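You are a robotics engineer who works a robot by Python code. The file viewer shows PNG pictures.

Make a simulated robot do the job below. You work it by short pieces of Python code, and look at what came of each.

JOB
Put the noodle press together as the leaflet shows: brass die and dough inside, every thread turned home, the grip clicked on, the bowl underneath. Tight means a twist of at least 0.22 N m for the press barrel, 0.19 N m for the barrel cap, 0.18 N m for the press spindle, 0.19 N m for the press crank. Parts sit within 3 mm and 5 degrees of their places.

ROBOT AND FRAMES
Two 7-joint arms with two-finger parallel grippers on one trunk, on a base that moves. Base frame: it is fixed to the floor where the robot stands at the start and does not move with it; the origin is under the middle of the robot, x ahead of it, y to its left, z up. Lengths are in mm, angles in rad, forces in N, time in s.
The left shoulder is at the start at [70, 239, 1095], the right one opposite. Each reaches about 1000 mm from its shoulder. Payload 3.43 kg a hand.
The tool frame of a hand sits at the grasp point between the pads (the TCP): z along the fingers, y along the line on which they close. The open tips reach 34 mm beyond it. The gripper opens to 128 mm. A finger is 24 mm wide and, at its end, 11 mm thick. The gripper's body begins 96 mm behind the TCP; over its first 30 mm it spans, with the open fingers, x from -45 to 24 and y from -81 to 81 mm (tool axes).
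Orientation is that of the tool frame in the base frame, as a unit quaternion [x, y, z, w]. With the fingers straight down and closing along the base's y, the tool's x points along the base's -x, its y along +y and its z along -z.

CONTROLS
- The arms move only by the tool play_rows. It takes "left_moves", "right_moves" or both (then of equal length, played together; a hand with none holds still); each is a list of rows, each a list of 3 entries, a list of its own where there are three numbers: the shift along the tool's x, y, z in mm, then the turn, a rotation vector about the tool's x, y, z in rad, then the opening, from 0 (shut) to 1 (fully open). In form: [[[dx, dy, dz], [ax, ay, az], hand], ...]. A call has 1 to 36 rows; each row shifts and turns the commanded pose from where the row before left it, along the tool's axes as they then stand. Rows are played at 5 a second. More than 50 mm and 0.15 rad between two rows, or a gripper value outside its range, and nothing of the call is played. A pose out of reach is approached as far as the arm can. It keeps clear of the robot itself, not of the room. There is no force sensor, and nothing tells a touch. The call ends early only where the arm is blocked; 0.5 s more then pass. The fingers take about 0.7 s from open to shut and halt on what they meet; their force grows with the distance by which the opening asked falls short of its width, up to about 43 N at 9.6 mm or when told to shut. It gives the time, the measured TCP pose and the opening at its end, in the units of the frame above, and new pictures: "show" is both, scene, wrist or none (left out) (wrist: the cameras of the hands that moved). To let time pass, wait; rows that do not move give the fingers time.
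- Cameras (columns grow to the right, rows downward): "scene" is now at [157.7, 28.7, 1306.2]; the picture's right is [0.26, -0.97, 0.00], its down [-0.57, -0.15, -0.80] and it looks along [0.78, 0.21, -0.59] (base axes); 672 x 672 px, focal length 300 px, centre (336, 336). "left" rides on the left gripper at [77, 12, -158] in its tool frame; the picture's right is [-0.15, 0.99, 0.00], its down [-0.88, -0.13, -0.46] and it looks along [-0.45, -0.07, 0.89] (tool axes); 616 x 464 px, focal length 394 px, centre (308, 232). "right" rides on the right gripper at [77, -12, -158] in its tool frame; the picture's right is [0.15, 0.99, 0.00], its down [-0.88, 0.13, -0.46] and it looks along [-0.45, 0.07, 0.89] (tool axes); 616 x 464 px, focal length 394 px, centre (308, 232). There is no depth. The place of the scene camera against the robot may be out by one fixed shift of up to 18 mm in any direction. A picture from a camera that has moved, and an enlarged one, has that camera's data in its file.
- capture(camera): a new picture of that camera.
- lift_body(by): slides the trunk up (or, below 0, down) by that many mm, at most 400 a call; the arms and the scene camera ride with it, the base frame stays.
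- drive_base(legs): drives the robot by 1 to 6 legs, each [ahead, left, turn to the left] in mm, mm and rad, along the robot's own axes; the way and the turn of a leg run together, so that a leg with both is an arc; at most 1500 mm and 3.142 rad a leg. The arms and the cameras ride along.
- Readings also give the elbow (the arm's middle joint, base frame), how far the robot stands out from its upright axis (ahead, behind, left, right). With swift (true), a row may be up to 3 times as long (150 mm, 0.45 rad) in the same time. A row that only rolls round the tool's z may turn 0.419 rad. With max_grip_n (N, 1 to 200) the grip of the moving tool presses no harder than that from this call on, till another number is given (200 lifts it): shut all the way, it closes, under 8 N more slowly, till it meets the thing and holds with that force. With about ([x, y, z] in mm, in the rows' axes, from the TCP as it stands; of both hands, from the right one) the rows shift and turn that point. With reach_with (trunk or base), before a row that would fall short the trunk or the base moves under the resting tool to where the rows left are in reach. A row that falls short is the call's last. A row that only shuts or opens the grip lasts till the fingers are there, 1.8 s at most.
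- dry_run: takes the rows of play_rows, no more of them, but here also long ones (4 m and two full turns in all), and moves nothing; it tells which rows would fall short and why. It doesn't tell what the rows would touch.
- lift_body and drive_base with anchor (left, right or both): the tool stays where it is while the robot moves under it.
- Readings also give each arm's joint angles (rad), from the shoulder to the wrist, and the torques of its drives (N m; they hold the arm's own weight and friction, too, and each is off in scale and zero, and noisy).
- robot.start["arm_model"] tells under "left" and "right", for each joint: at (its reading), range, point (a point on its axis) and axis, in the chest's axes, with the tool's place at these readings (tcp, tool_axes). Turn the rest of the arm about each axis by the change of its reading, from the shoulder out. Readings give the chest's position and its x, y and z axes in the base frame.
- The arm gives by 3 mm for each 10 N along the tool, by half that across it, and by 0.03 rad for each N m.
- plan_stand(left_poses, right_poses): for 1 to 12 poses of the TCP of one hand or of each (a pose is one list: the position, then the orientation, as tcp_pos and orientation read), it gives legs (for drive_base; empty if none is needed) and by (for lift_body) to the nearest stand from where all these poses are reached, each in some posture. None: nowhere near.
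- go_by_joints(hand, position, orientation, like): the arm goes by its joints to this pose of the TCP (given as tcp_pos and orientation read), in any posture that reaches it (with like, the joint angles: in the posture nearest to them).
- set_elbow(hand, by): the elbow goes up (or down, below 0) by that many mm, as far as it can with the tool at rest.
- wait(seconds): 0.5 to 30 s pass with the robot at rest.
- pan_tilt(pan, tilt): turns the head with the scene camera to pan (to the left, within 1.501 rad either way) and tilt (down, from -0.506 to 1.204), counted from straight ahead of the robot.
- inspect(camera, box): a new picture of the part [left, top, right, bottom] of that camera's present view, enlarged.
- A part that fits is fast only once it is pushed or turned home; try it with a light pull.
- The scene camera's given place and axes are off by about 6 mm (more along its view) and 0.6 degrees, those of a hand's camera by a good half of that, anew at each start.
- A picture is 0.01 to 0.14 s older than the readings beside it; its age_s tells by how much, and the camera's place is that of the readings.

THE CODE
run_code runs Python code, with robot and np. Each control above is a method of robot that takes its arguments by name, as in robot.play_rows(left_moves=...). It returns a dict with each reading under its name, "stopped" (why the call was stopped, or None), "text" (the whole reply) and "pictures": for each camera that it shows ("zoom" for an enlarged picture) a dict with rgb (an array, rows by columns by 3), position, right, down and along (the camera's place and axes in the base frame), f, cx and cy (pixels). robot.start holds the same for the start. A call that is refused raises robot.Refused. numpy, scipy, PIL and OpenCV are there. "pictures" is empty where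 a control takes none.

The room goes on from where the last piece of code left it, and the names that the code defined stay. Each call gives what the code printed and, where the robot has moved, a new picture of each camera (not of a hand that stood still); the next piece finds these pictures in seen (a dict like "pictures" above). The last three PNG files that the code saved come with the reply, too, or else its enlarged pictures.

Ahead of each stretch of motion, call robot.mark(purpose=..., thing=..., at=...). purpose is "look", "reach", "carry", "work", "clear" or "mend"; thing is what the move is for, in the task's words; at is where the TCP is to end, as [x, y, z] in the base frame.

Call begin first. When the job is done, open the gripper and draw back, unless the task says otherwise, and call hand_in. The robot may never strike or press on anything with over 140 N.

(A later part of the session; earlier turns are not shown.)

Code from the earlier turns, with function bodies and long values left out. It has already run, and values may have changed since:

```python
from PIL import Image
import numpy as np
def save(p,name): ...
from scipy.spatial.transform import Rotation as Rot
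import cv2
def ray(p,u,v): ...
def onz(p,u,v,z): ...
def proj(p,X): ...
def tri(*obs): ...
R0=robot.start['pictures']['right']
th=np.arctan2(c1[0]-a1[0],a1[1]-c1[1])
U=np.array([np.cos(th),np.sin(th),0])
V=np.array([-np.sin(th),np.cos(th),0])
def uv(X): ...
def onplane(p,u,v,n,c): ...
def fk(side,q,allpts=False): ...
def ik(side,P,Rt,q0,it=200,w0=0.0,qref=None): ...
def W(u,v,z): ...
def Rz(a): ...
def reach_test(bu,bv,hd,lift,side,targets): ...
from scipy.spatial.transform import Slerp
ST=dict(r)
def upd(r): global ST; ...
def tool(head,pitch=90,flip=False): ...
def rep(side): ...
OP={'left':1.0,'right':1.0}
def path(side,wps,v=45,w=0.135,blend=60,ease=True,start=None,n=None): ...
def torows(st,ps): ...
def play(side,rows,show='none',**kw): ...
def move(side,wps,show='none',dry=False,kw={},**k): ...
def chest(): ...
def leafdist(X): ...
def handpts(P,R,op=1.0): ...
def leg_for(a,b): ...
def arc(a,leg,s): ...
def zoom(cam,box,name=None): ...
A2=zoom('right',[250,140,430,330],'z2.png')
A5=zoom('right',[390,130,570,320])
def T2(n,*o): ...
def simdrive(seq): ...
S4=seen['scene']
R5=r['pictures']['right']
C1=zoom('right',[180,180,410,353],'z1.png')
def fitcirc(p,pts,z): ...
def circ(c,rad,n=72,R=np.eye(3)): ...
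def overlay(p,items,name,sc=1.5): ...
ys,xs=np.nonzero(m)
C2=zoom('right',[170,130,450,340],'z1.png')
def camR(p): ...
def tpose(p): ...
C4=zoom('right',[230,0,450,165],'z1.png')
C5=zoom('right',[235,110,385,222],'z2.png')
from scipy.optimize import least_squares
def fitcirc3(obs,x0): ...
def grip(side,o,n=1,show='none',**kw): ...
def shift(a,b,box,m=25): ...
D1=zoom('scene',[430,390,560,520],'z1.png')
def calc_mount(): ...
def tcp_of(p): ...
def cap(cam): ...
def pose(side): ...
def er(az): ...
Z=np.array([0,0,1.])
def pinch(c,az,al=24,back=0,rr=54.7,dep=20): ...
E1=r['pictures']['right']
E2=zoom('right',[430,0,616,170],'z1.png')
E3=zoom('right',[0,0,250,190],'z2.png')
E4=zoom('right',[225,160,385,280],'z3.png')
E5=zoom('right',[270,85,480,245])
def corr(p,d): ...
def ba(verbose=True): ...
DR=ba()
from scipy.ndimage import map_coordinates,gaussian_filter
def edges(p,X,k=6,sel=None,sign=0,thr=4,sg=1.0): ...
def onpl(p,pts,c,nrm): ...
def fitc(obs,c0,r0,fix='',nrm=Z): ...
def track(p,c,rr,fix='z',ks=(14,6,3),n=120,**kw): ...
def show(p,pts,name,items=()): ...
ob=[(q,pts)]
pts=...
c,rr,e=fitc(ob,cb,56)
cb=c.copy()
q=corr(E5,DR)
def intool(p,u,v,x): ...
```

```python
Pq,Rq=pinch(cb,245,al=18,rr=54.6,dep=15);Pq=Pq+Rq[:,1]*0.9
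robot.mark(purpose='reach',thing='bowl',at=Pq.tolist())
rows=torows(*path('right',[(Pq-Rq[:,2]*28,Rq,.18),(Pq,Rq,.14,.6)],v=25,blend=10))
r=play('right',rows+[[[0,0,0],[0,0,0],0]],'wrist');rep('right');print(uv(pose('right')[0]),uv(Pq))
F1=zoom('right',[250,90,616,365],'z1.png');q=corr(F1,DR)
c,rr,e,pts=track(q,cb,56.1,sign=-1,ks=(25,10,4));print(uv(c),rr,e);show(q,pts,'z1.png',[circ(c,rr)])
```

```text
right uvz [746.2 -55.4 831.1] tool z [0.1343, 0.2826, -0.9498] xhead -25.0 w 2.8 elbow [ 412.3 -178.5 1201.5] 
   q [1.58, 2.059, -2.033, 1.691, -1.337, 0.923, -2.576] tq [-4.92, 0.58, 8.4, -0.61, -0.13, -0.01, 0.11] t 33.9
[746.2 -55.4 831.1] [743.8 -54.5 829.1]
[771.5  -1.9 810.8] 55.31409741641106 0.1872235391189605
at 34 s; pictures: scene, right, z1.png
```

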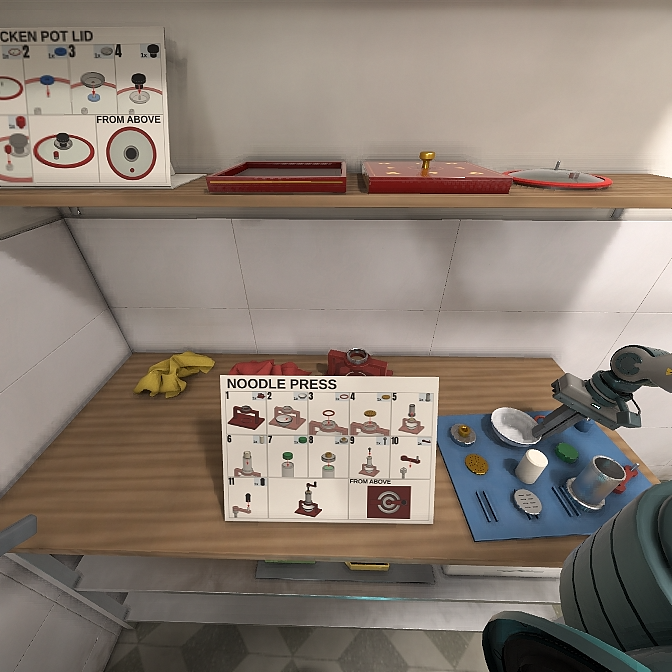

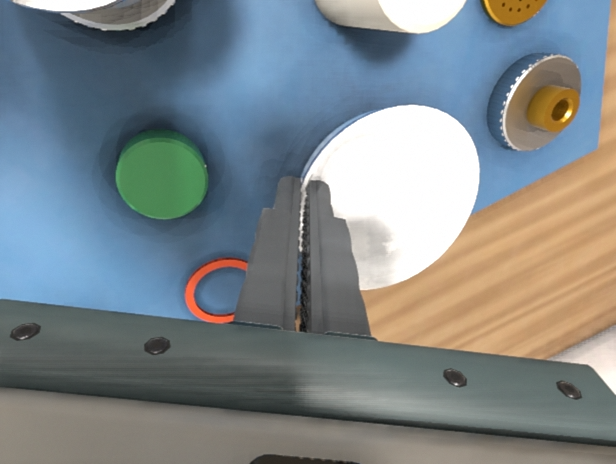

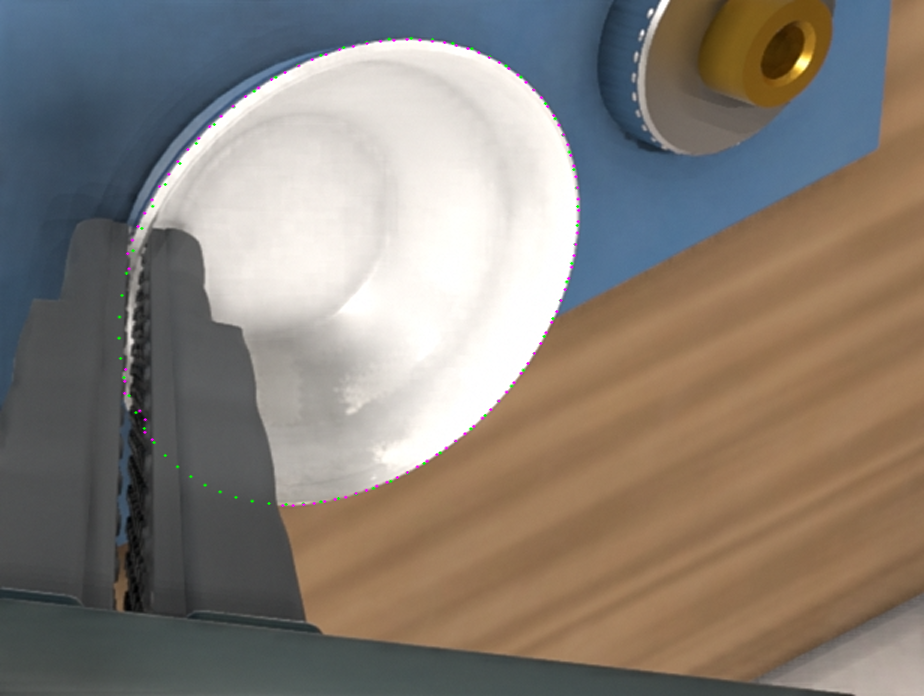

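```python
def fitc5(obs,c0,r0,n0=Z):
    def un(x): return x[:3],Rot.from_rotvec([x[3],x[4],0]).apply(n0)
    def f(x):
        c,n=un(x);return np.concatenate([np.linalg.norm(onpl(p,pts,c,n)-c,axis=1)-r0 for p,pts in obs])
    s=least_squares(f,[*c0,0,0],loss='cauchy',f_scale=.2,x_scale=[1,1,1,.02,.02]);c,n=un(s.x);return c,n,float(np.median(np.abs(s.fun)))
def Rn(n):
    a=np.cross(Z,n);s=np.linalg.norm(a);return Rot.from_rotvec(a/s*np.arctan2(s,n[2])).as_matrix() if s>1e-9 else np.eye(3)
def track5(p,c,rr,n=Z,ks=(14,6,3),**kw):
    for k in ks:
        pts=edges(p,circ(c,rr,120,Rn(n)),k,**kw);c,n,e=fitc5([(p,pts)],c,rr,n)
    return c,n,e,pts
selb=lambda u,v: not(u<190 and v>145)
c,n,e,pts=track5(q,c,56.1,sign=-1,sel=selb);print(uv(c),np.round(uv(n),3).tolist(),e)
P,R=pose('right');cin=R.T@(c-P);nin=R.T@n
SC=W(958.3,385.3,0)
def hold(cw,az,R0,az0):
    Rr=Rz(np.radians(az-az0))@R0;return cw-Rr@cin,Rr
Rlev=Rn(n).T@R
robot.mark(purpose='carry',thing='bowl',at=hold(SC+Z*819,210,Rlev,245)[0].tolist())
wp=[hold(c+Z*65,245,Rlev,245),hold(W(822,235,875),245,Rlev,245),hold(W(862,385,842),240,Rlev,245)]
st,ps=path('right',wp,blend=[35,80],v=38)
print([round(min(leafdist(x) for x in handpts(P,R,o))) for P,R,o in ps])
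r=play('right',torows(st,ps),'both');rep('right');G1=r['pictures']['right']
```

```text
[772.4  -2.4 809.9] [0.016, -0.012, 1.0] 0.028316297726412643
[233, 227, 198, 166, 135, 107, 86, 53, 18, 2, 7, 4, 13, 11]
right uvz [827.1 334.8 868.9] tool z [0.1344, 0.2772, -0.9514] xhead -29.2 w 0.0 elbow [ 659.1  -20.  1199.2] 
   q [1.417, 1.372, -1.761, 1.941, -1.772, 0.955, -1.375] tq [6.37, 0.09, 4.66, -1.29, -1.06, -0.37, 0.11] t 37.3
at 37 s; pictures: scene, right
```

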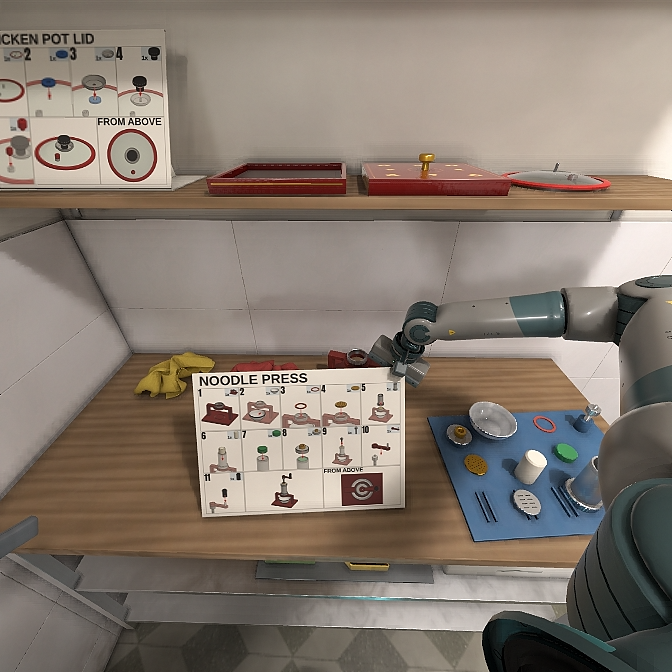

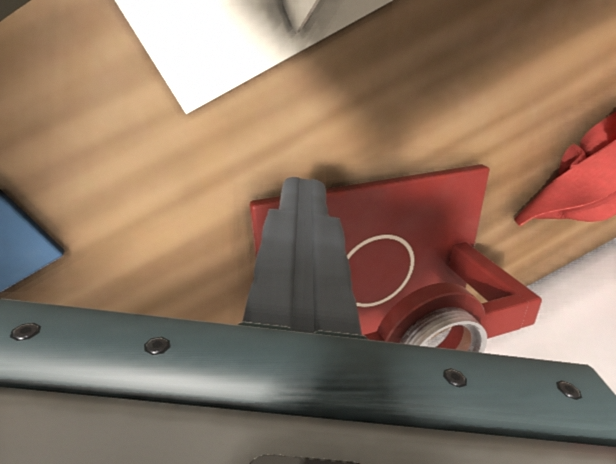

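```python
S6=r['pictures']['scene']
H1=zoom('scene',[330,295,460,425],'z1.png');H2=zoom('scene',[430,385,560,515],'z2.png');H3=zoom('scene',[180,345,420,545],'z3.png');L6=cap('left')
for n_,a,b in [('bl',(226,521),(202,516)),('br',(435,523),(405,508))]: print(n_,uv(onz(S4,*a,768)),uv(onz(S6,*b,768)))
for n_,a,b in [('tl',(223,378),(193,373)),('tr',(441,379),(405,367))]: print(n_,uv(onz(S4,*a,1033)),uv(onz(S6,*b,1033)))
print('base corner',uv(onz(corr(G1,DR),187,113,768)),'strut',uv(onz(corr(G1,DR),298,33,768)),'before',uv(onz(corr(R5,DR),69,161,768)),uv(onz(corr(R5,DR),131,110,768)))
```

```text
bl [548.6 661.3 768. ] [555.9 710.8 768. ]
br [554.3 231.3 768. ] [580.2 285.1 768. ]
tl [ 693.3  657.7 1033. ] [ 704.5  716.9 1033. ]
tr [ 701.   235.3 1033. ] [ 730.8  295.4 1033. ]
base corner [781.3 307.5 768. ] strut [766.5 388.4 768. ] before [753.4 249.1 768. ] [742.2 330.4 768. ]
at 37 s; pictures: z1.png, z2.png, z3.png
```

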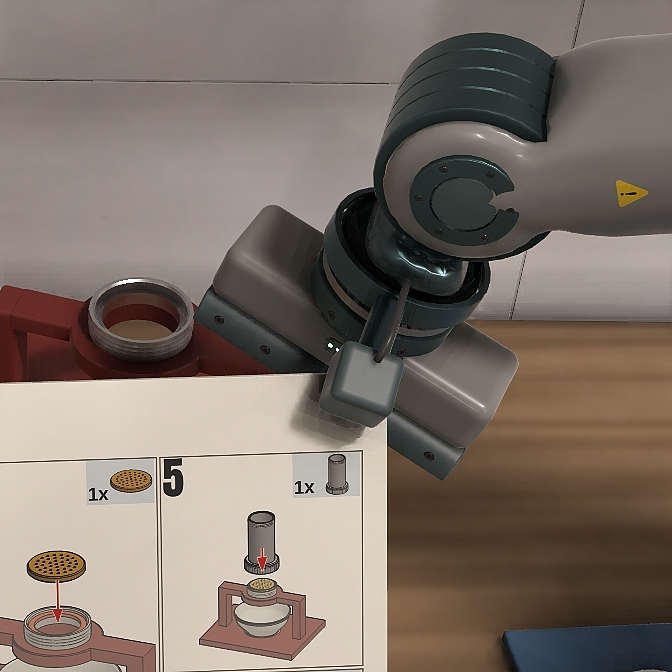

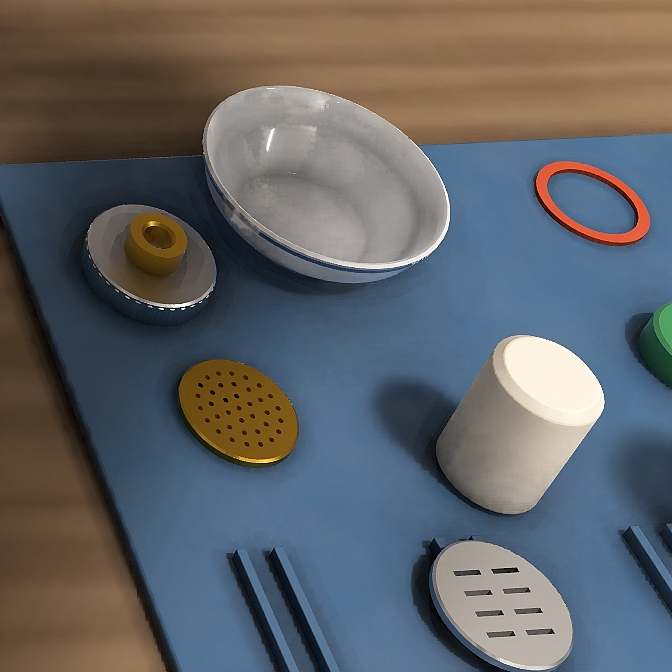

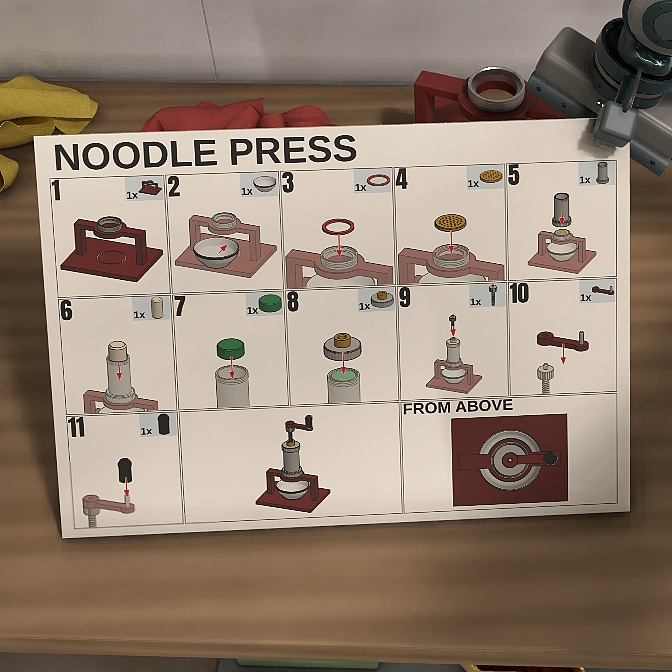

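```python
def boxpts(x,y,z,d=11):
    g=[np.linspace(a,b,max(2,int(np.ceil((b-a)/d))+1)) for a,b in(x,y,z)]
    G=np.stack(np.meshgrid(*g,indexing='ij'),-1);m=np.ones(G.shape[:3],bool);m[1:-1,1:-1,1:-1]=0;return G[m]
k_=np.arange(160)+.5;sph=np.c_[np.sqrt(1-(1-k_/80)**2)*np.cos(k_*2.39996),np.sqrt(1-(1-k_/80)**2)*np.sin(k_*2.39996),1-k_/80]
def bodypts(side):
    cy=(-35,12) if side=='right' else (-12,35)
    return np.vstack([boxpts((-45,26),(-82,82),(-126,-96)),boxpts((-36,36),(-84,84),(-166,-126)),boxpts((60,112),cy,(-200,-142)),boxpts((-40,62),(-38,38),(-205,-166),14),sph*55+[0,0,-236]])
BODY={s:bodypts(s) for s in('left','right')}
def fingerpts(w):
    a=np.vstack([boxpts((-12,12),(w/2,w/2+11),(-10,34),8),boxpts((-12,12),(w/2,w/2+16),(-96,-10),8)]);return np.vstack([a,a*[1,-1,1]])
TUV=np.array([U,V,Z])
def dbox(X,c,h,R=np.eye(3)):
    q=np.abs((X-c)@R)-h;return np.linalg.norm(np.maximum(q,0),axis=1)+np.minimum(q.max(1),0)
def dcyl(X,c,rad,z0,z1):
    q=np.c_[np.linalg.norm(X[:,:2]-c[:2],axis=1)-rad,np.abs(X[:,2]-(z0+z1)/2)-(z1-z0)/2];return np.linalg.norm(np.maximum(q,0),axis=1)+np.minimum(q.max(1),0)
LEAF=dict(c=np.array([583,300.]),a=3.3)   # right front bottom corner (u,v), yaw deg
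def dleaf(X):
    Rq=Rz(np.radians(LEAF['a']));Y=(X-[*LEAF['c'],768])@Rq
    Rs=Rot.from_rotvec([0,np.radians(29.3),0]).as_matrix()
    d=dbox(Y,Rs@[0,0,153]+[0,212,0],np.array([3,214,153]),Rs)
    d=np.minimum(d,dbox(Y,np.array([98,212,1.5]),np.array([98,214,2])))
    Rt=Rot.from_rotvec([0,np.radians(-25),0]).as_matrix()
    return np.minimum(d,dbox(Y,np.array([145,208,90]),np.array([3,128,100]),Rt))
STAND=dict(c=np.array([958.3,385.3,0]),a=-17.8)
def dstand(X):
    Y=(X-STAND['c'])@Rz(np.radians(STAND['a']))
    return np.min([dbox(Y,np.array([0,0,774.5]),np.array([76,96,6.5])),dbox(Y,np.array([0,0,856]),np.array([12.5,86,6])),dbox(Y,np.array([0,79.5,820]),np.array([12.5,6.5,40])),dbox(Y,np.array([0,-79.5,820]),np.array([12.5,6.5,40])),dcyl(Y,np.zeros(3),40,850,862),dcyl(Y,np.zeros(3),29,862,878)],0)
CYL=dict(bowl=(785,50,56,773,811),cap=(755,122,33,773,805),die=(685,112,25,773,779),dough=(657,9,21,773,855),barrel=(617,-88,36,773,884),piston=(717,-108,22,773,790),spindle=(793,-196,15,773,862),crank=(636,-172,15,773,796),pin=(668,-230,12,773,820),grip=(576,-181,11,773,819),steel=(596,35,26,773,785),cloth=(960,640,95,768,858))
def dists(X):
    D=dict(leaflet=dleaf(X),stand=dstand(X),shelf=dbox(X,np.array([978,430,1400]),np.array([122,740,89])),wall=1088-X[:,0],table=dbox(X,np.array([795,430,750]),np.array([302,735,18])),mat=dbox(X,np.array([697,-38,770]),np.array([150,221,3]),Rz(np.radians(4.6))))
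    for n,(u,v,rad,z0,z1) in CYL.items(): D[n]=dcyl(X,np.array([u,v,0]),rad,z0,z1)
    return D
def clearance(side,st,ps,held=None,w=None,skip=(),first=0):
    out={};seq=[(st[0],st[1],OP[side])]+list(ps)
    for i in range(1,len(seq)):
        if i<first: continue
        for t in (.34,.67,1):
            P=seq[i-1][0]*(1-t)+seq[i][0]*t;R=seq[i-1][1]@Rot.from_rotvec(t*Rot.from_matrix(seq[i-1][1].T@seq[i][1]).as_rotvec()).as_matrix()
            ww=w if w is not None else 128*(seq[i-1][2]*(1-t)+seq[i][2]*t)
            for part,L in (('body',BODY[side]),('fing',fingerpts(ww)))+((('held',held),) if held is not None else ()):
                for n,d in dists((P+L@R.T)@TUV.T).items():
                    key=part+'/'+n
                    if n in skip or key in skip: continue
                    if d.min()<out.get(key,(1e9,))[0]: out[key]=(d.min(),i)
    return dict(sorted(out.items(),key=lambda kv:kv[1][0]))
def go(side,wps,need=12,held=None,wd=None,skip=(),first=0,tail=[],head=[],show='none',test=False,needs={},kw={},**k):
    st,ps=path(side,wps,**k);cl=clearance(side,st,ps,held,wd,skip,first)
    print(len(ps),'rows; clearance',{n:(round(d),i) for n,(d,i) in cl.items() if d<40})
    bad=[n for n,(d,i) in cl.items() if d<needs.get(n,need)]
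    rows=head+torows(st,ps)+tail
    tx=robot.dry_run(**{side+'_moves':rows[:36]})['text']
    if 'every row is in reach' not in tx: print(tx);bad.append('reach')
    if bad: print('NOT PLAYED',bad);return None
    if test: return None
    r=play(side,rows,show,**kw);rep(side);P,R=pose(side)
    print('   at',uv(P),'err',uv(P-ps[-1][0]),'rot err',np.round(uv(Rot.from_matrix(R@ps[-1][1].T).as_rotvec()),4).tolist());return r
def HOLD(o): return [[0,0,0],[0,0,0],o]
def leafpinch(c,a,zz=965,beta=35,back=0):
    Rq=Rz(th+np.radians(a));up=Rq@[np.sin(np.radians(29.3)),0,np.cos(np.radians(29.3))];lv=Rq[:,1];b=np.radians(beta)
    z=np.cos(b)*lv-np.sin(b)*up;x=np.cos(b)*up+np.sin(b)*lv
    return W(*c,768)+up*(zz-768)/up[2]-z*back,np.array([x,np.cross(z,x),z]).T
P,R=pose('right');Pa,Ra_=leafpinch(LEAF['c'],LEAF['a'],back=75)
print(uv(Pa))
wp=[(P+W(0,-5,55),R,.1),(P+W(10,-90,110),Slerp([0,1],Rot.from_matrix([R,Ra_]))(.25).as_matrix(),.3),(Pa,Ra_,.35)]
go('right',wp,test=True,first=3,blend=[25,50],v=35)
st,ps=path('right',wp,blend=[25,50],v=35)
print([round(dleaf((P+np.vstack([BODY['right'],fingerpts(128*o)])@R.T)@TUV.T).min()) for P,R,o in [(*st,0)]+ps])
```

```text
[ 717.9  246.2 1002.5]
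15 rows; clearance {'body/leaflet': (17, 3), 'fing/leaflet': (28, 14)}
[-3, -3, 7, 39, 73, 102, 97, 87, 74, 61, 48, 39, 32, 29, 29, 31]
at 37 s; pictures: scene
```

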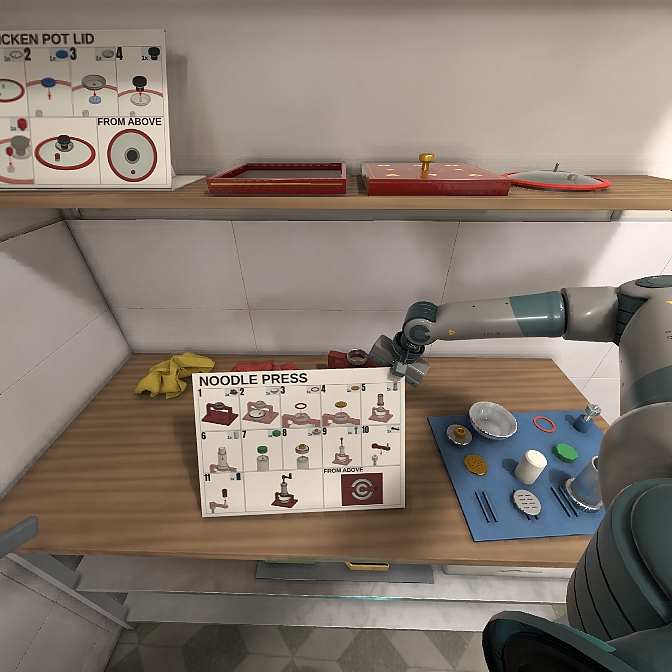

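```python
robot.mark(purpose='mend',thing='leaflet (pushed aside; put it back)',at=leafpinch(LEAF['c'],LEAF['a'],back=8)[0].tolist())
r=go('right',wp,first=3,blend=[25,50],v=35,show='both');S7=r['pictures']['scene'];G2=r['pictures']['right']
H4=zoom('scene',[180,340,430,540],'z1.png')
```

```text
15 rows; clearance {'body/leaflet': (17, 3), 'fing/leaflet': (28, 14)}
right uvz [717.2 251.2 992.8] tool z [-0.2978, 0.7967, -0.5259] xhead -120.5 w 44.5 elbow [ 527.6 -135.9 1215.3] 
   q [1.55, 1.784, -1.847, 1.887, -0.578, 1.091, -1.04] tq [3.01, 1.06, 8.98, 0.03, 0.85, 0.15, 0.16] t 40.8
   at [717.2 251.2 992.8] err [-0.7  5.  -9.7] rot err [-0.0204, -0.0301, -0.0177]
at 41 s; pictures: scene, right, z1.png
```

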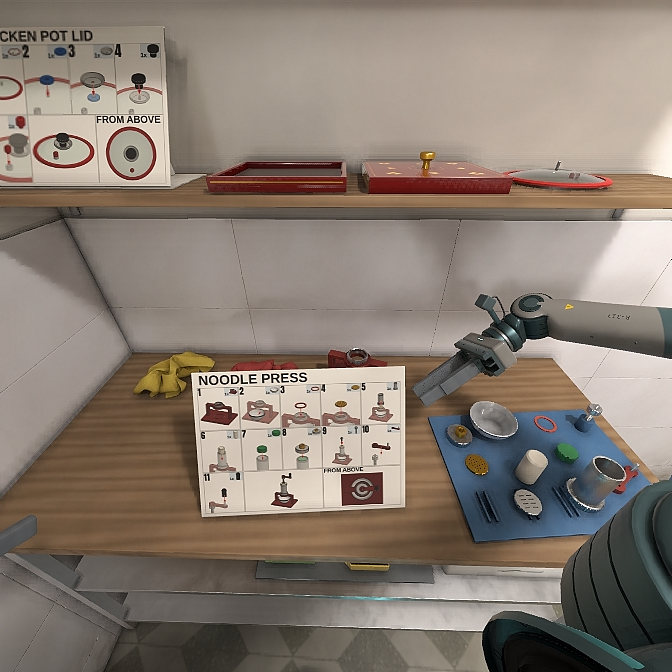

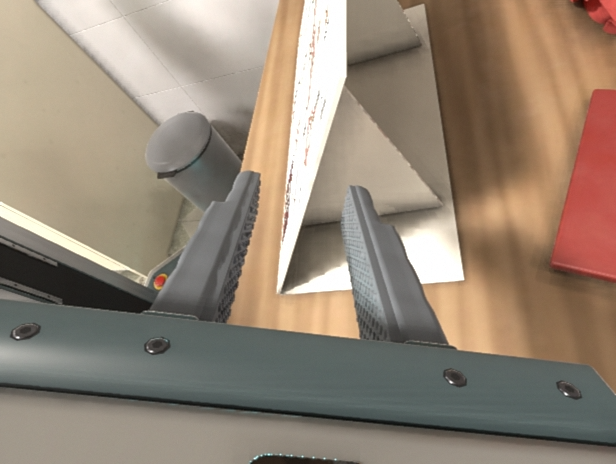

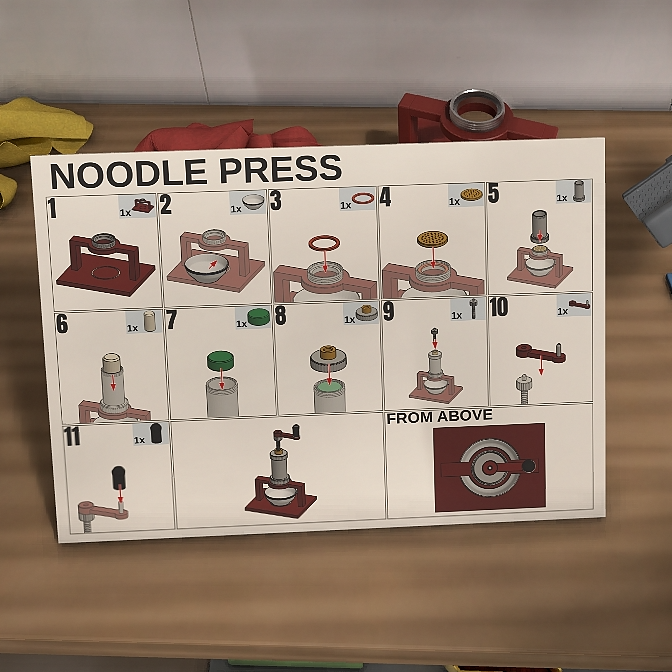

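```python
q=corr(G2,DR)
tr=T2('top right',(q,347,78),(H4,605,138));br=onz(q,279,293,768);print('bottom',uv(br),uv(onz(H4,605,516,768)),uv(onz(H4,59,543,768)),'base',uv(onz(q,464,280,770)),uv(onz(q,425,5,770)),'struts',uv(onz(q,442,207,770)),uv(onz(q,421,46,770)))
P,R=pose('right');print(R.T@(tr-P),R.T@(br-P))
```

```text
top right [ 742.5  296.1 1027.2] [4. 4.]
bottom [594.9 295.5 768. ] [582.2 285.4 768. ] [553.8 709.3 768. ] base [783.4 305.9 770. ] [756.5 715.9 770. ] struts [767.1 385.6 770. ] [749.8 633.8 770. ]
[60.6  7.5 10.2] [-177.2   -3.   189.9]
at 41 s; pictures: none, as the robot has not moved
```

```python
tr=onz(q,347,78,1033);print(uv(tr),np.degrees(np.arctan2(np.linalg.norm((tr-br)[:2]),265)))
LEAF.update(c=np.array([593,296.]),a=3.7)
Pa,Ra_=leafpinch(LEAF['c'],LEAF['a'],back=6)
print('sheet corners in pinch axes',Ra_.T@(tr-Pa),Ra_.T@(br-Pa))
Pa=Pa+Ra_[:,1]*(0.74*(Ra_.T@(tr-Pa))[1]+0.26*(Ra_.T@(br-Pa))[1]-1)
r=go('right',[(Pa-Ra_[:,2]*45,Ra_,.32),(Pa,Ra_,.25)],needs={'fing/leaflet':5},v=28,blend=15,tail=[HOLD(0)],show='both')
```

```text
[ 746.3  294.1 1033. ] 29.75126290344843
sheet corners in pinch axes [ 58.8   3.6 -49.6] [-184.7    1.6  134.6]
4 rows; clearance {'fing/leaflet': (11, 4)}
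right uvz [706.7 298.9 967.9] tool z [-0.3374, 0.794, -0.5056] xhead -121.0 w 2.6 elbow [ 560.5 -111.9 1208.9] 
   q [1.508, 1.688, -1.899, 1.918, -0.536, 0.972, -1.072] tq [5.62, 1.44, 9.63, -0.16, 0.82, 0.14, -0.09] t 42.7
   at [706.7 298.9 967.9] err [-0.5  0.5  0.9] rot err [-0.0083, 0.0034, 0.0033]
at 43 s; pictures: scene, right
```

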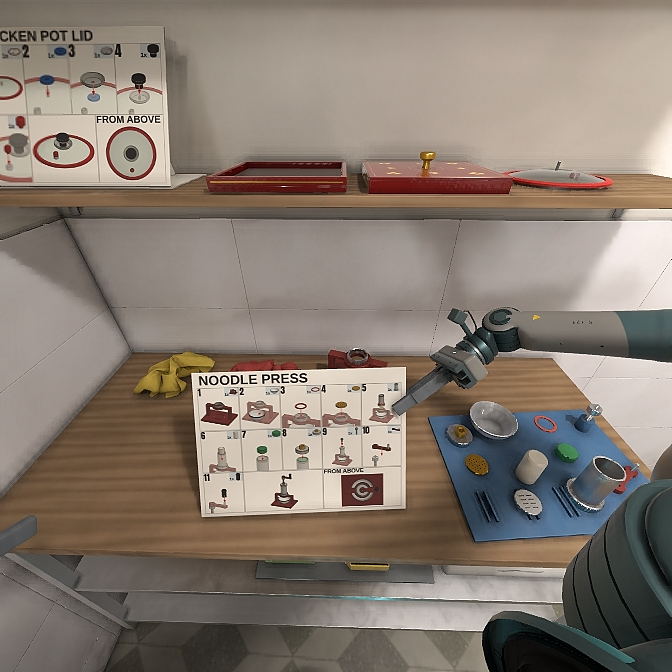

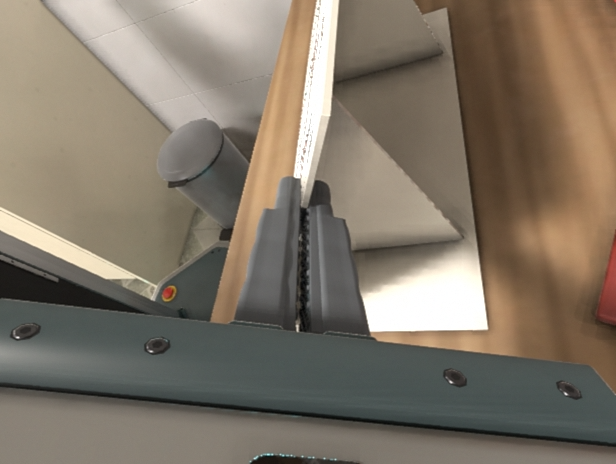

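```python
P,R=pose('right');Pt=P+W(-45,-46,0)
robot.mark(purpose='mend',thing='leaflet (slide back to its place)',at=Pt.tolist())
r=go('right',[(Pt,Rz(np.radians(-3))@R,0)],skip=('leaflet',),v=12,show='both');S8=r['pictures']['scene']
H5=zoom('scene',[200,350,450,550],'z1.png')
```

```text
7 rows; clearance {}
right uvz [660.6 253.7 967.4] tool z [-0.2915, 0.8129, -0.5043] xhead -124.3 w 2.6 elbow [ 494.9 -149.5 1218.6] 
   q [1.484, 1.861, -1.904, 2.033, -0.565, 0.965, -1.084] tq [-0.4, 2.6, 6.73, 1.63, 0.06, 0.44, -0.35] t 44.5
   at [660.6 253.7 967.4] err [-1.1  0.7 -0.5] rot err [0.0018, -0.0003, -0.0046]
at 45 s; pictures: scene, right, z1.png
```

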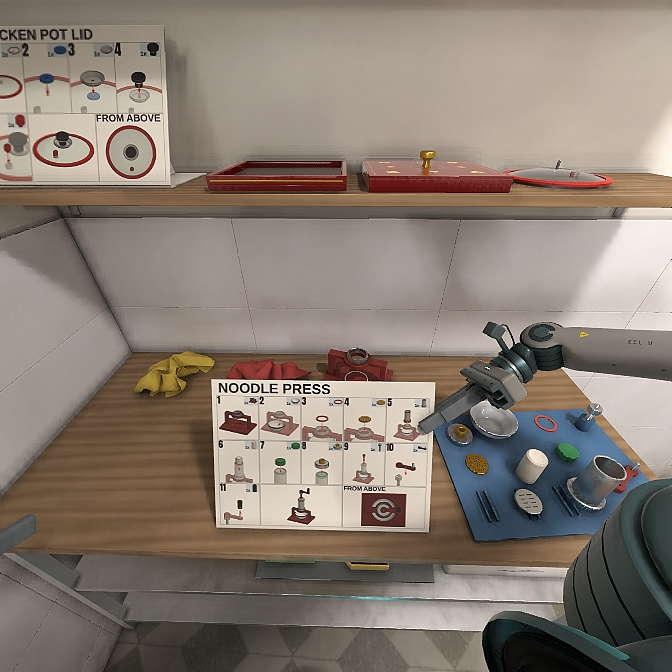

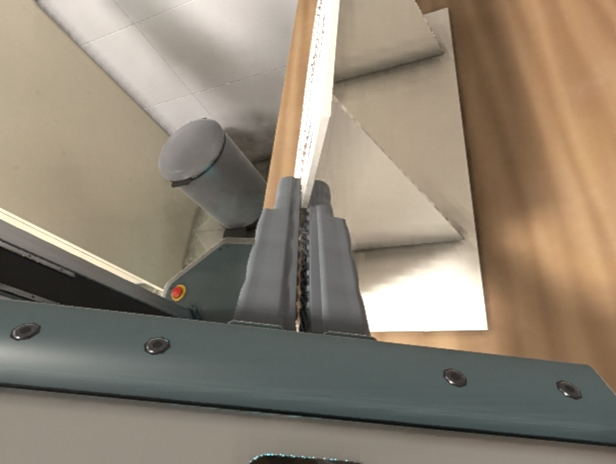

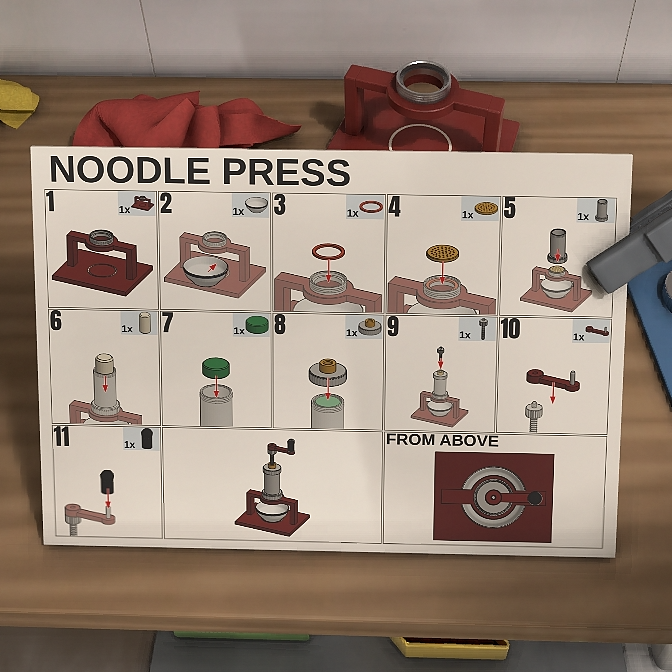

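```python
print('leaflet now',uv(onz(H5,615,558,768)),uv(onz(H5,43,545,768)),'first: [554 231] [549 661]')
q=corr(r['pictures']['right'],DR);print('base corner',uv(onz(q,487,329,770)),'first [753 249]')
LEAF.update(c=np.array([547,256.]),a=0.8)
c,rr,e,pts=track(H2,W(780,48,812),56,sign=-1,ks=(40,15,5));print('bowl by scene',uv(c),rr,e)
c1,rr,e,pts=track(D1,W(765,-4,812),56,sign=-1,ks=(40,15,5),sel=lambda u,v:u<535);print('before by scene',uv(c1),rr,e)
cb2=cb+c-c1;print(uv(cb2));CYL['bowl']=(*uv(cb2)[:2],56,773,811)
P,R=pose('right');Pt=cb2+Z*75
robot.mark(purpose='clear',thing='leaflet',at=(P-R[:,2]*70).tolist())
play('right',[HOLD(.22)])
robot.mark(purpose='reach',thing='bowl',at=(cb2+Z*19).tolist())
r=go('right',[(P-R[:,2]*75,R,.35),(cb2+W(-25,-5,135),Slerp([0,1],Rot.from_matrix([R,tool(-35)]))(.75).as_matrix(),1),(Pt,tool(-35),1)],needs={'fing/leaflet':4},blend=[30,40],show='both')
```

```text
leaflet now [533.1 247.  768. ] [533.2 672.7 768. ] first: [554 231] [549 661]
base corner [735.1 257.1 770. ] first [753 249]
bowl by scene [787.1  30.3 812. ] 57.05040326330661 0.15119771260667747
before by scene [762.7 -16.3 812. ] 57.0199516171448 0.08233026315153325
[793.5  46.1 810.8]
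15 rows; clearance {'fing/leaflet': (10, 1)}
right uvz [792.8  48.9 884.2] tool z [0.0032, 0.0017, -1.0] xhead -34.9 w 125.5 elbow [ 522.6 -135.1 1226.7] 
   q [1.415, 1.791, -1.726, 1.848, -1.623, 1.264, -1.831] tq [3.99, 4.34, 9.6, 0.27, -0.1, 0.07, 0.02] t 48.8
   at [792.8  48.9 884.2] err [-0.7  2.9 -1.6] rot err [0.0017, -0.0032, 0.0014]
at 49 s; pictures: scene, right
```

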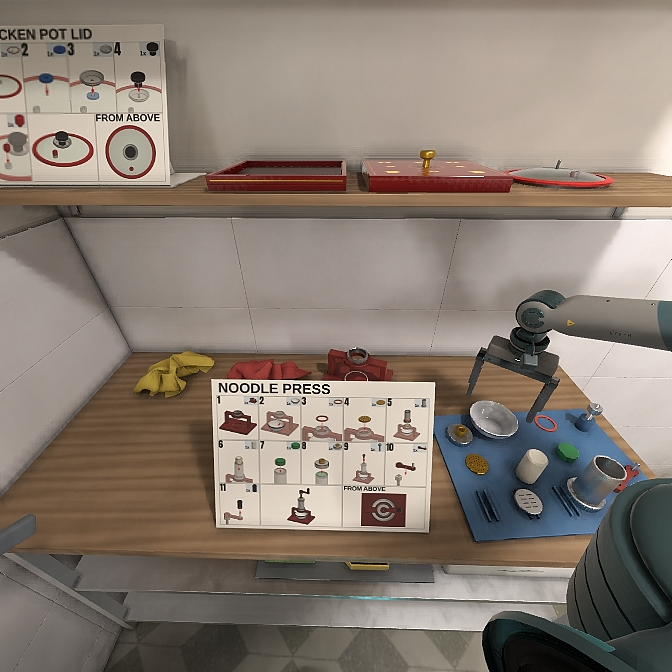

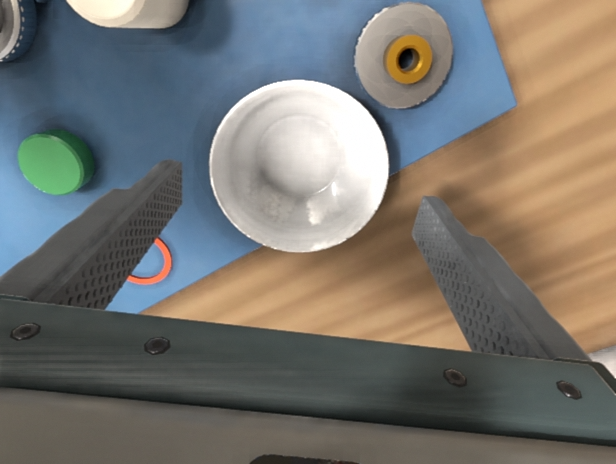

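```python
J0=r['pictures']['right'];J1=zoom('right',[185,70,430,260]);J2=zoom('right',[135,150,235,225],'z1.png');J3=zoom('right',[385,185,485,260],'z2.png')
J4=zoom('right',[335,0,535,150],'z3.png');J5=zoom('right',[0,115,140,220]);J6=zoom('right',[100,215,200,290])
q=corr(J1,DR);c,rr,e,pts=track(q,cb2,56.1,fix='r',sign=-1);print(uv(c),rr,e);print(ST['right_width'],robot.capture(camera='right').get('right_width'))
```

```text
[792.7  45.7 809.4] 56.1 0.0327739702431451
125.5 None
at 49 s; pictures: z1.png, z2.png, z3.png
```

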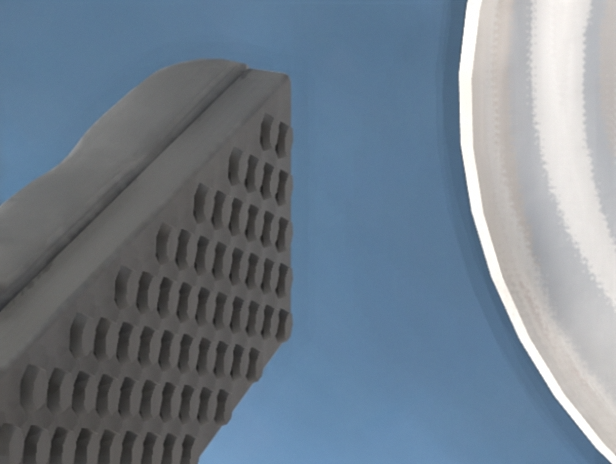

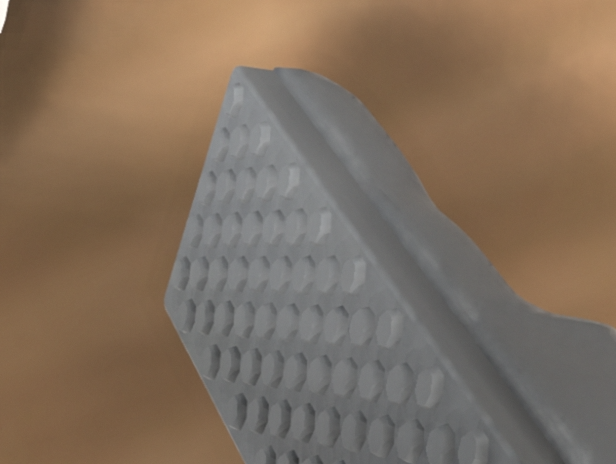

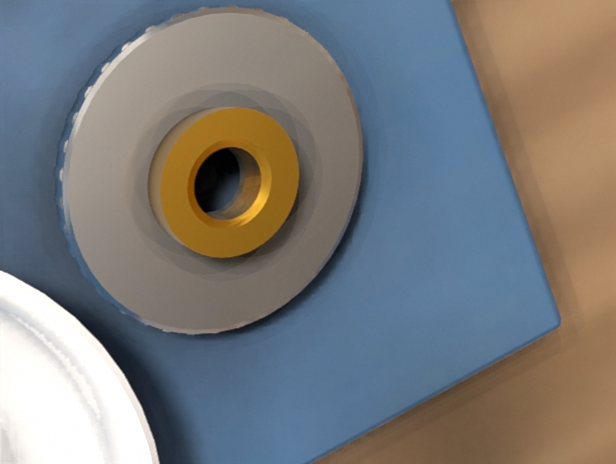

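```python
bowlpts=[(E5,ob[0][1]),(A5,ob[1][1]),(A2,ob[2][1])];bowl2=[(J1,pts)]
FE={'matFL':[(R5,81,247),(E2,359,413),(J4,560,323),(F1,878/1.5,147/1.5),(G1,65,250)],'leafbase':[(R5,69,161),(A5,534,301),(E2,495,153)],
 'crank':[(R0,319,246),(A2,254,157),(E3,24,69)],'sNR':[(C1,31,131),(C2,82,212)]}
ringpts=[(C1,np.c_[xs+.5,ys+.5][::25]),(C5,np.array([(162,197),(210,243),(295,269),(370,252),(428,207)])),(C4,np.array([(185,265),(150,279),(120,303),(312,303)]))]
CIRC=[dict(n='bowl1',obs=bowlpts,c=cb,r=56.1,sig=.25,zk='bz',rk='br'),dict(n='bowl2',obs=bowl2,c=c,r=56.1,sig=.25,zk='bz',rk='br'),dict(n='ring',obs=ringpts,c=W(961,384,781),r=33.5,sig=.5)]
TIPS=[(E4,200,59,1,-1,'w1'),(E4,415,91,1,1,'w1'),(J2,289,74,1,-1,'w2'),(J2,289,337,-1,-1,'w2'),(J3,236,66,1,1,'w2'),(J3,163,303,-1,1,'w2')]
def ba(verbose=True):
    x0={'d%d'%i:0. for i in range(6)};x0.update(a=11.,zt=33.7,w1=29.3,w2=129.4)
    for n in FE:
        for k,v in zip('xyz',tri(*FE[n])[0]):x0[n+k]=v
    for C_ in CIRC:
        n=C_['n'];x0[n+'x'],x0[n+'y']=C_['c'][:2];x0[C_.setdefault('zk',n+'z')]=C_['c'][2];x0[C_.setdefault('rk',n+'r')]=C_['r']
    keys=list(x0)
    def f(xv,rep_=False):
        x=dict(zip(keys,xv));d=xv[:6]*[1,1,1,.002,.002,.002];res={'prior':np.r_[d[:3]/2.5,d[3:]/.005,(x['a']-11.3)/1,(x['zt']-33.7)/.5,(x['w1']-29.3)/.7,(x['w2']-129.4)/.7]}
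        for n in FE:
            X=np.array([x[n+k] for k in 'xyz']);res[n]=np.concatenate([(proj(q,X)-[u,v])/np.hypot(.5*q['f']/np.linalg.norm(X-q['position']),.8) for p,u,v in FE[n] for q in [corr(p,d)]])
        for C_ in CIRC:
            n=C_['n'];cc=np.array([x[n+'x'],x[n+'y'],x[C_['zk']]])
            res[n]=np.concatenate([(np.linalg.norm(onpl(corr(p,d),pt,cc,Z)-cc,axis=1)-x[C_['rk']])/C_['sig']*np.sqrt(min(1,4/len(pt))) for p,pt in C_['obs']])
        res['tips']=np.concatenate([(proj(corr(p,d),P+R@[sx*x['a'],sy*x[wk]/2,x['zt']])-[u,v])/(.2*p['f']/200) for p,u,v,sx,sy,wk in TIPS for P,R in [tcp_of(p)]])
        return res if rep_ else np.concatenate(list(res.values()))
    s=least_squares(f,np.array(list(x0.values())));sd=np.sqrt(np.diag(np.linalg.inv(s.jac.T@s.jac)));x=dict(zip(keys,s.x));res=f(s.x,True)
    d=s.x[:6]*[1,1,1,.002,.002,.002]
    if verbose:
        print('d',np.round(d,4).tolist(),'sd',np.round(sd[:6]*[1,1,1,.002,.002,.002],4).tolist(),{k:round(x[k],2) for k in('a','zt','w1','w2')},'prior',res['prior'],'tips',res['tips'])
        for n in FE: print(n,uv(np.array([x[n+k] for k in 'xyz'])),res[n])
        for C_ in CIRC: n=C_['n'];print(n,uv(np.array([x[n+'x'],x[n+'y'],x[C_['zk']]])),round(x[C_['rk']],2),'chi2 %.1f'%(res[n]**2).sum())
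    return d,x
DR,XB=ba()
```

```text
d [3.3362, 2.5016, -4.7665, -0.0039, 0.0038, -0.0002] sd [0.2732, 0.2138, 0.6241, 0.001, 0.0008, 0.0008] {'a': np.float64(11.87), 'zt': np.float64(33.61), 'w1': np.float64(29.68), 'w2': np.float64(128.31)} prior [ 1.3  1.  -1.9 -0.8  0.8 -0.   0.6 -0.2  0.5 -1.6] tips [ 0.3  0.4  0.2 -1.  -0.3  0.1 -0.6 -1.3 -0.4  0.   0.2  0.9]
matFL [827.1 197.4 767.6] [-1.5 -1.9 -1.3 -1.1  0.7  0.7  0.4 -1.1  1.1  3. ]
leafbase [750.3 248.7 764.1] [-0.6 -2.3  0.1  0.2 -0.1  1.2]
crank [ 639.  -168.7  781.8] [ 0.6  0.5 -0.8 -0.2  0.2 -0.2]
sNR [860.1 319.3 779.8] [ 0.2 -0.1  0.   0.3]
bowl1 [767.6   1.2 811.2] 56.11 chi2 2.4
bowl2 [791.5  47.5 811.2] 56.11 chi2 1.2
ring [965.3 386.5 775.3] 34.88 chi2 33.2
at 49 s; pictures: none, as the robot has not moved
```

```python
cb2=np.array([XB['bowl2x'],XB['bowl2y'],XB['bz']]);CYL['bowl']=(*uv(cb2)[:2],56,773,811)
robot.mark(purpose='reach',thing='bowl',at=(cb2+Z*17).tolist())
r=go('right',[(cb2+Z*50,tool(-35),1),(cb2+Z*17,tool(-35),1,.7)],needs={'fing/bowl':4},blend=10,v=25,tail=[HOLD(0)],show='wrist',kw=dict(max_grip_n=30))
J7=zoom('right',[150,70,460,330]);q=corr(J7,DR);c,n,e,pts=track5(q,cb2,56.1,sign=-1);show(q,pts,'z1.png',[circ(c,56.1,120,Rn(n))])
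P,R=pose('right');print(uv(c),np.round(uv(n),3).tolist(),e,'in hand',R.T@(c-P))
```

```text
5 rows; clearance {'fing/bowl': (8, 4), 'fing/mat': (21, 5), 'fing/table': (26, 5), 'fing/cap': (32, 4)}
right uvz [793.4  45.1 829.1] tool z [-0.0005, 0.0031, -1.0] xhead -35.0 w 111.1 elbow [ 538.  -126.8 1222.3] 
   q [1.344, 1.742, -1.819, 1.796, -1.641, 1.098, -1.827] tq [3.52, 5.88, 9.91, -1.34, -0.02, 0.11, -0.01] t 50.9
   at [793.4  45.1 829.1] err [ 1.9 -2.4  0.9] rot err [0.0031, 0.0005, -0.0001]
[792.3  45.8 810.9] [0.0, 0.0, 1.0] 0.03150720358702941 in hand [ 1.3 -0.  18.2]
at 51 s; pictures: scene, right, z1.png
```

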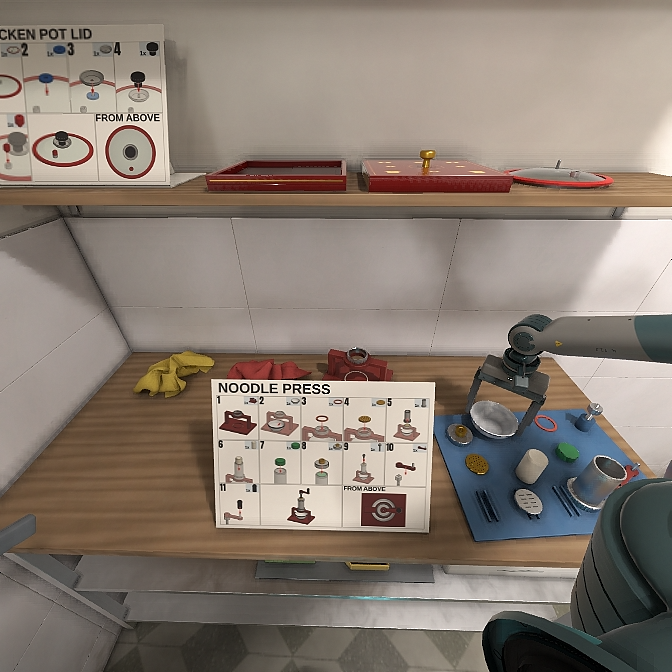

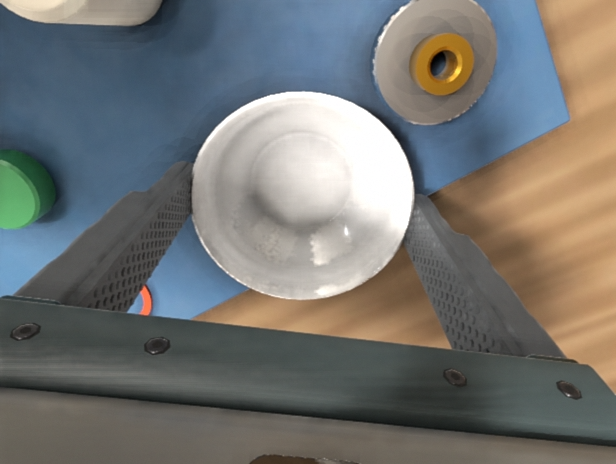

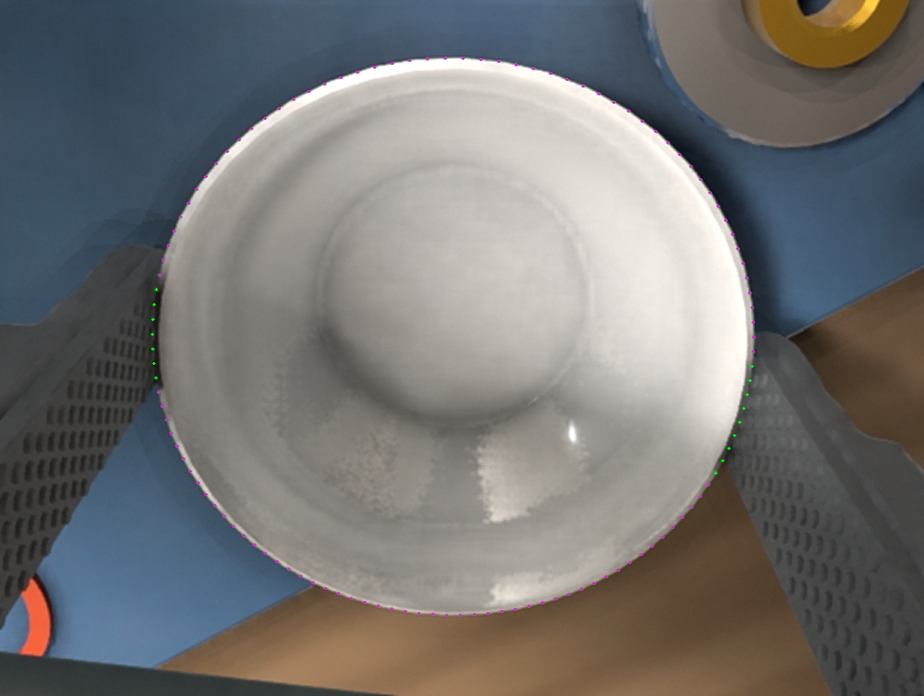

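```python
AIM={'right':pose('right'),'left':pose('left')}
def play(side,rows,show='none',**kw):
    for i in range(0,len(rows),36):
        ch=rows[i:i+36]
        r=upd(robot.play_rows(**{side+'_moves':ch},show=show if i+36>=len(rows) else 'none',**kw))
        P,R=AIM[side]
        for d,a,o in ch: P=P+R@np.array(d);R=R@Rot.from_rotvec(a).as_matrix()
        AIM[side]=(P,Rot.from_matrix(R).as_matrix());OP[side]=ch[-1][2]
        if r['stopped']: AIM[side]=pose(side);print(r['text'][:400]);break
    return r
_path=path
def path(side,wps,start=None,**k): return _path(side,wps,start=start or AIM[side],**k)
def SP(f,l=0,z=0): return W(*STAND['c'][:2],z)-er(STAND['a'])*f+er(STAND['a']+90)*l
cin=R.T@(c-P);heldbowl=np.vstack([circ(cin,56.1,40),circ(cin+[0,0,16],51.5,36),circ(cin+[0,0,32],38,30),circ(cin+[0,0,43.6],28,24)])
CYL.pop('bowl');SA=STAND['a']
robot.mark(purpose='carry',thing='bowl',at=SP(28,0,842).tolist())
r=go('right',[(P+W(5,0,58),tool(-35),0),(SP(95,-130,882),tool(-22),0),(SP(88,0,852),tool(SA),0)],held=heldbowl,wd=111,first=3,needs={'held/stand':6,'held/cap':6,'held/mat':6,'held/table':6},v=35,blend=[30,80],show='both')
```

```text
14 rows; clearance {'body/leaflet': (7, 8), 'held/stand': (8, 12), 'held/cap': (18, 3), 'held/table': (22, 14), 'fing/stand': (37, 12)}
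NOT PLAYED ['body/leaflet']
at 51 s; pictures: scene
```

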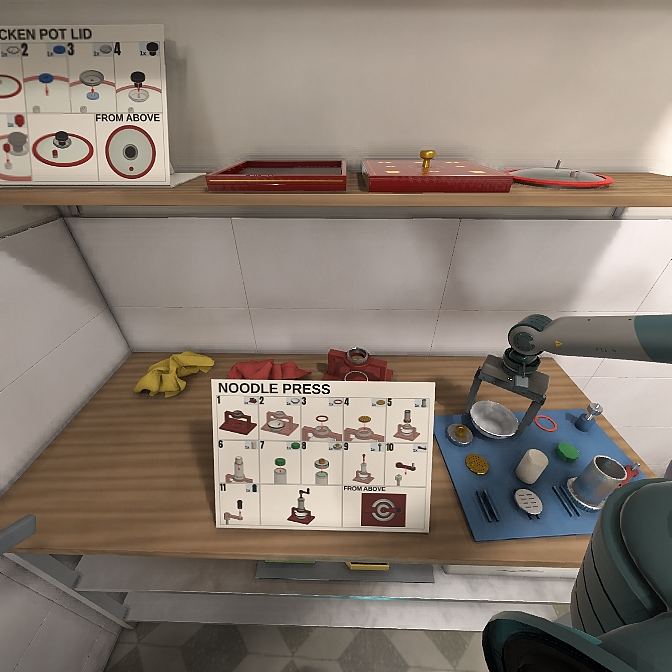

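```python
r=go('right',[(P+W(5,0,70),tool(-35),0),(W(862,225,930),tool(-32),0),(SP(106,-10,915),tool(SA),0),(SP(100,0,850),tool(SA),0,.8)],held=heldbowl,wd=111,first=3,need=20,needs={'held/stand':6,'held/cap':6,'held/mat':6,'held/table':6},v=35,blend=[35,80,35],show='both')
```

```text
16 rows; clearance {'held/stand': (7, 15), 'held/table': (20, 16), 'held/cap': (27, 3), 'fing/stand': (34, 11)}
right uvz [862.9 414.2 848.6] tool z [0.0015, -0.0035, -1.0] xhead -18.1 w 111.0 elbow [ 727.6  112.8 1178. ] 
   q [1.395, 1.012, -1.682, 1.614, -1.684, 1.314, -1.566] tq [21.02, 3.17, 10.41, 0.03, -0.15, 0.07, -0.02] t 54.9
   at [862.9 414.2 848.6] err [-0.2 -1.7 -1.4] rot err [-0.0035, -0.0015, -0.0055]
at 55 s; pictures: scene, right
```

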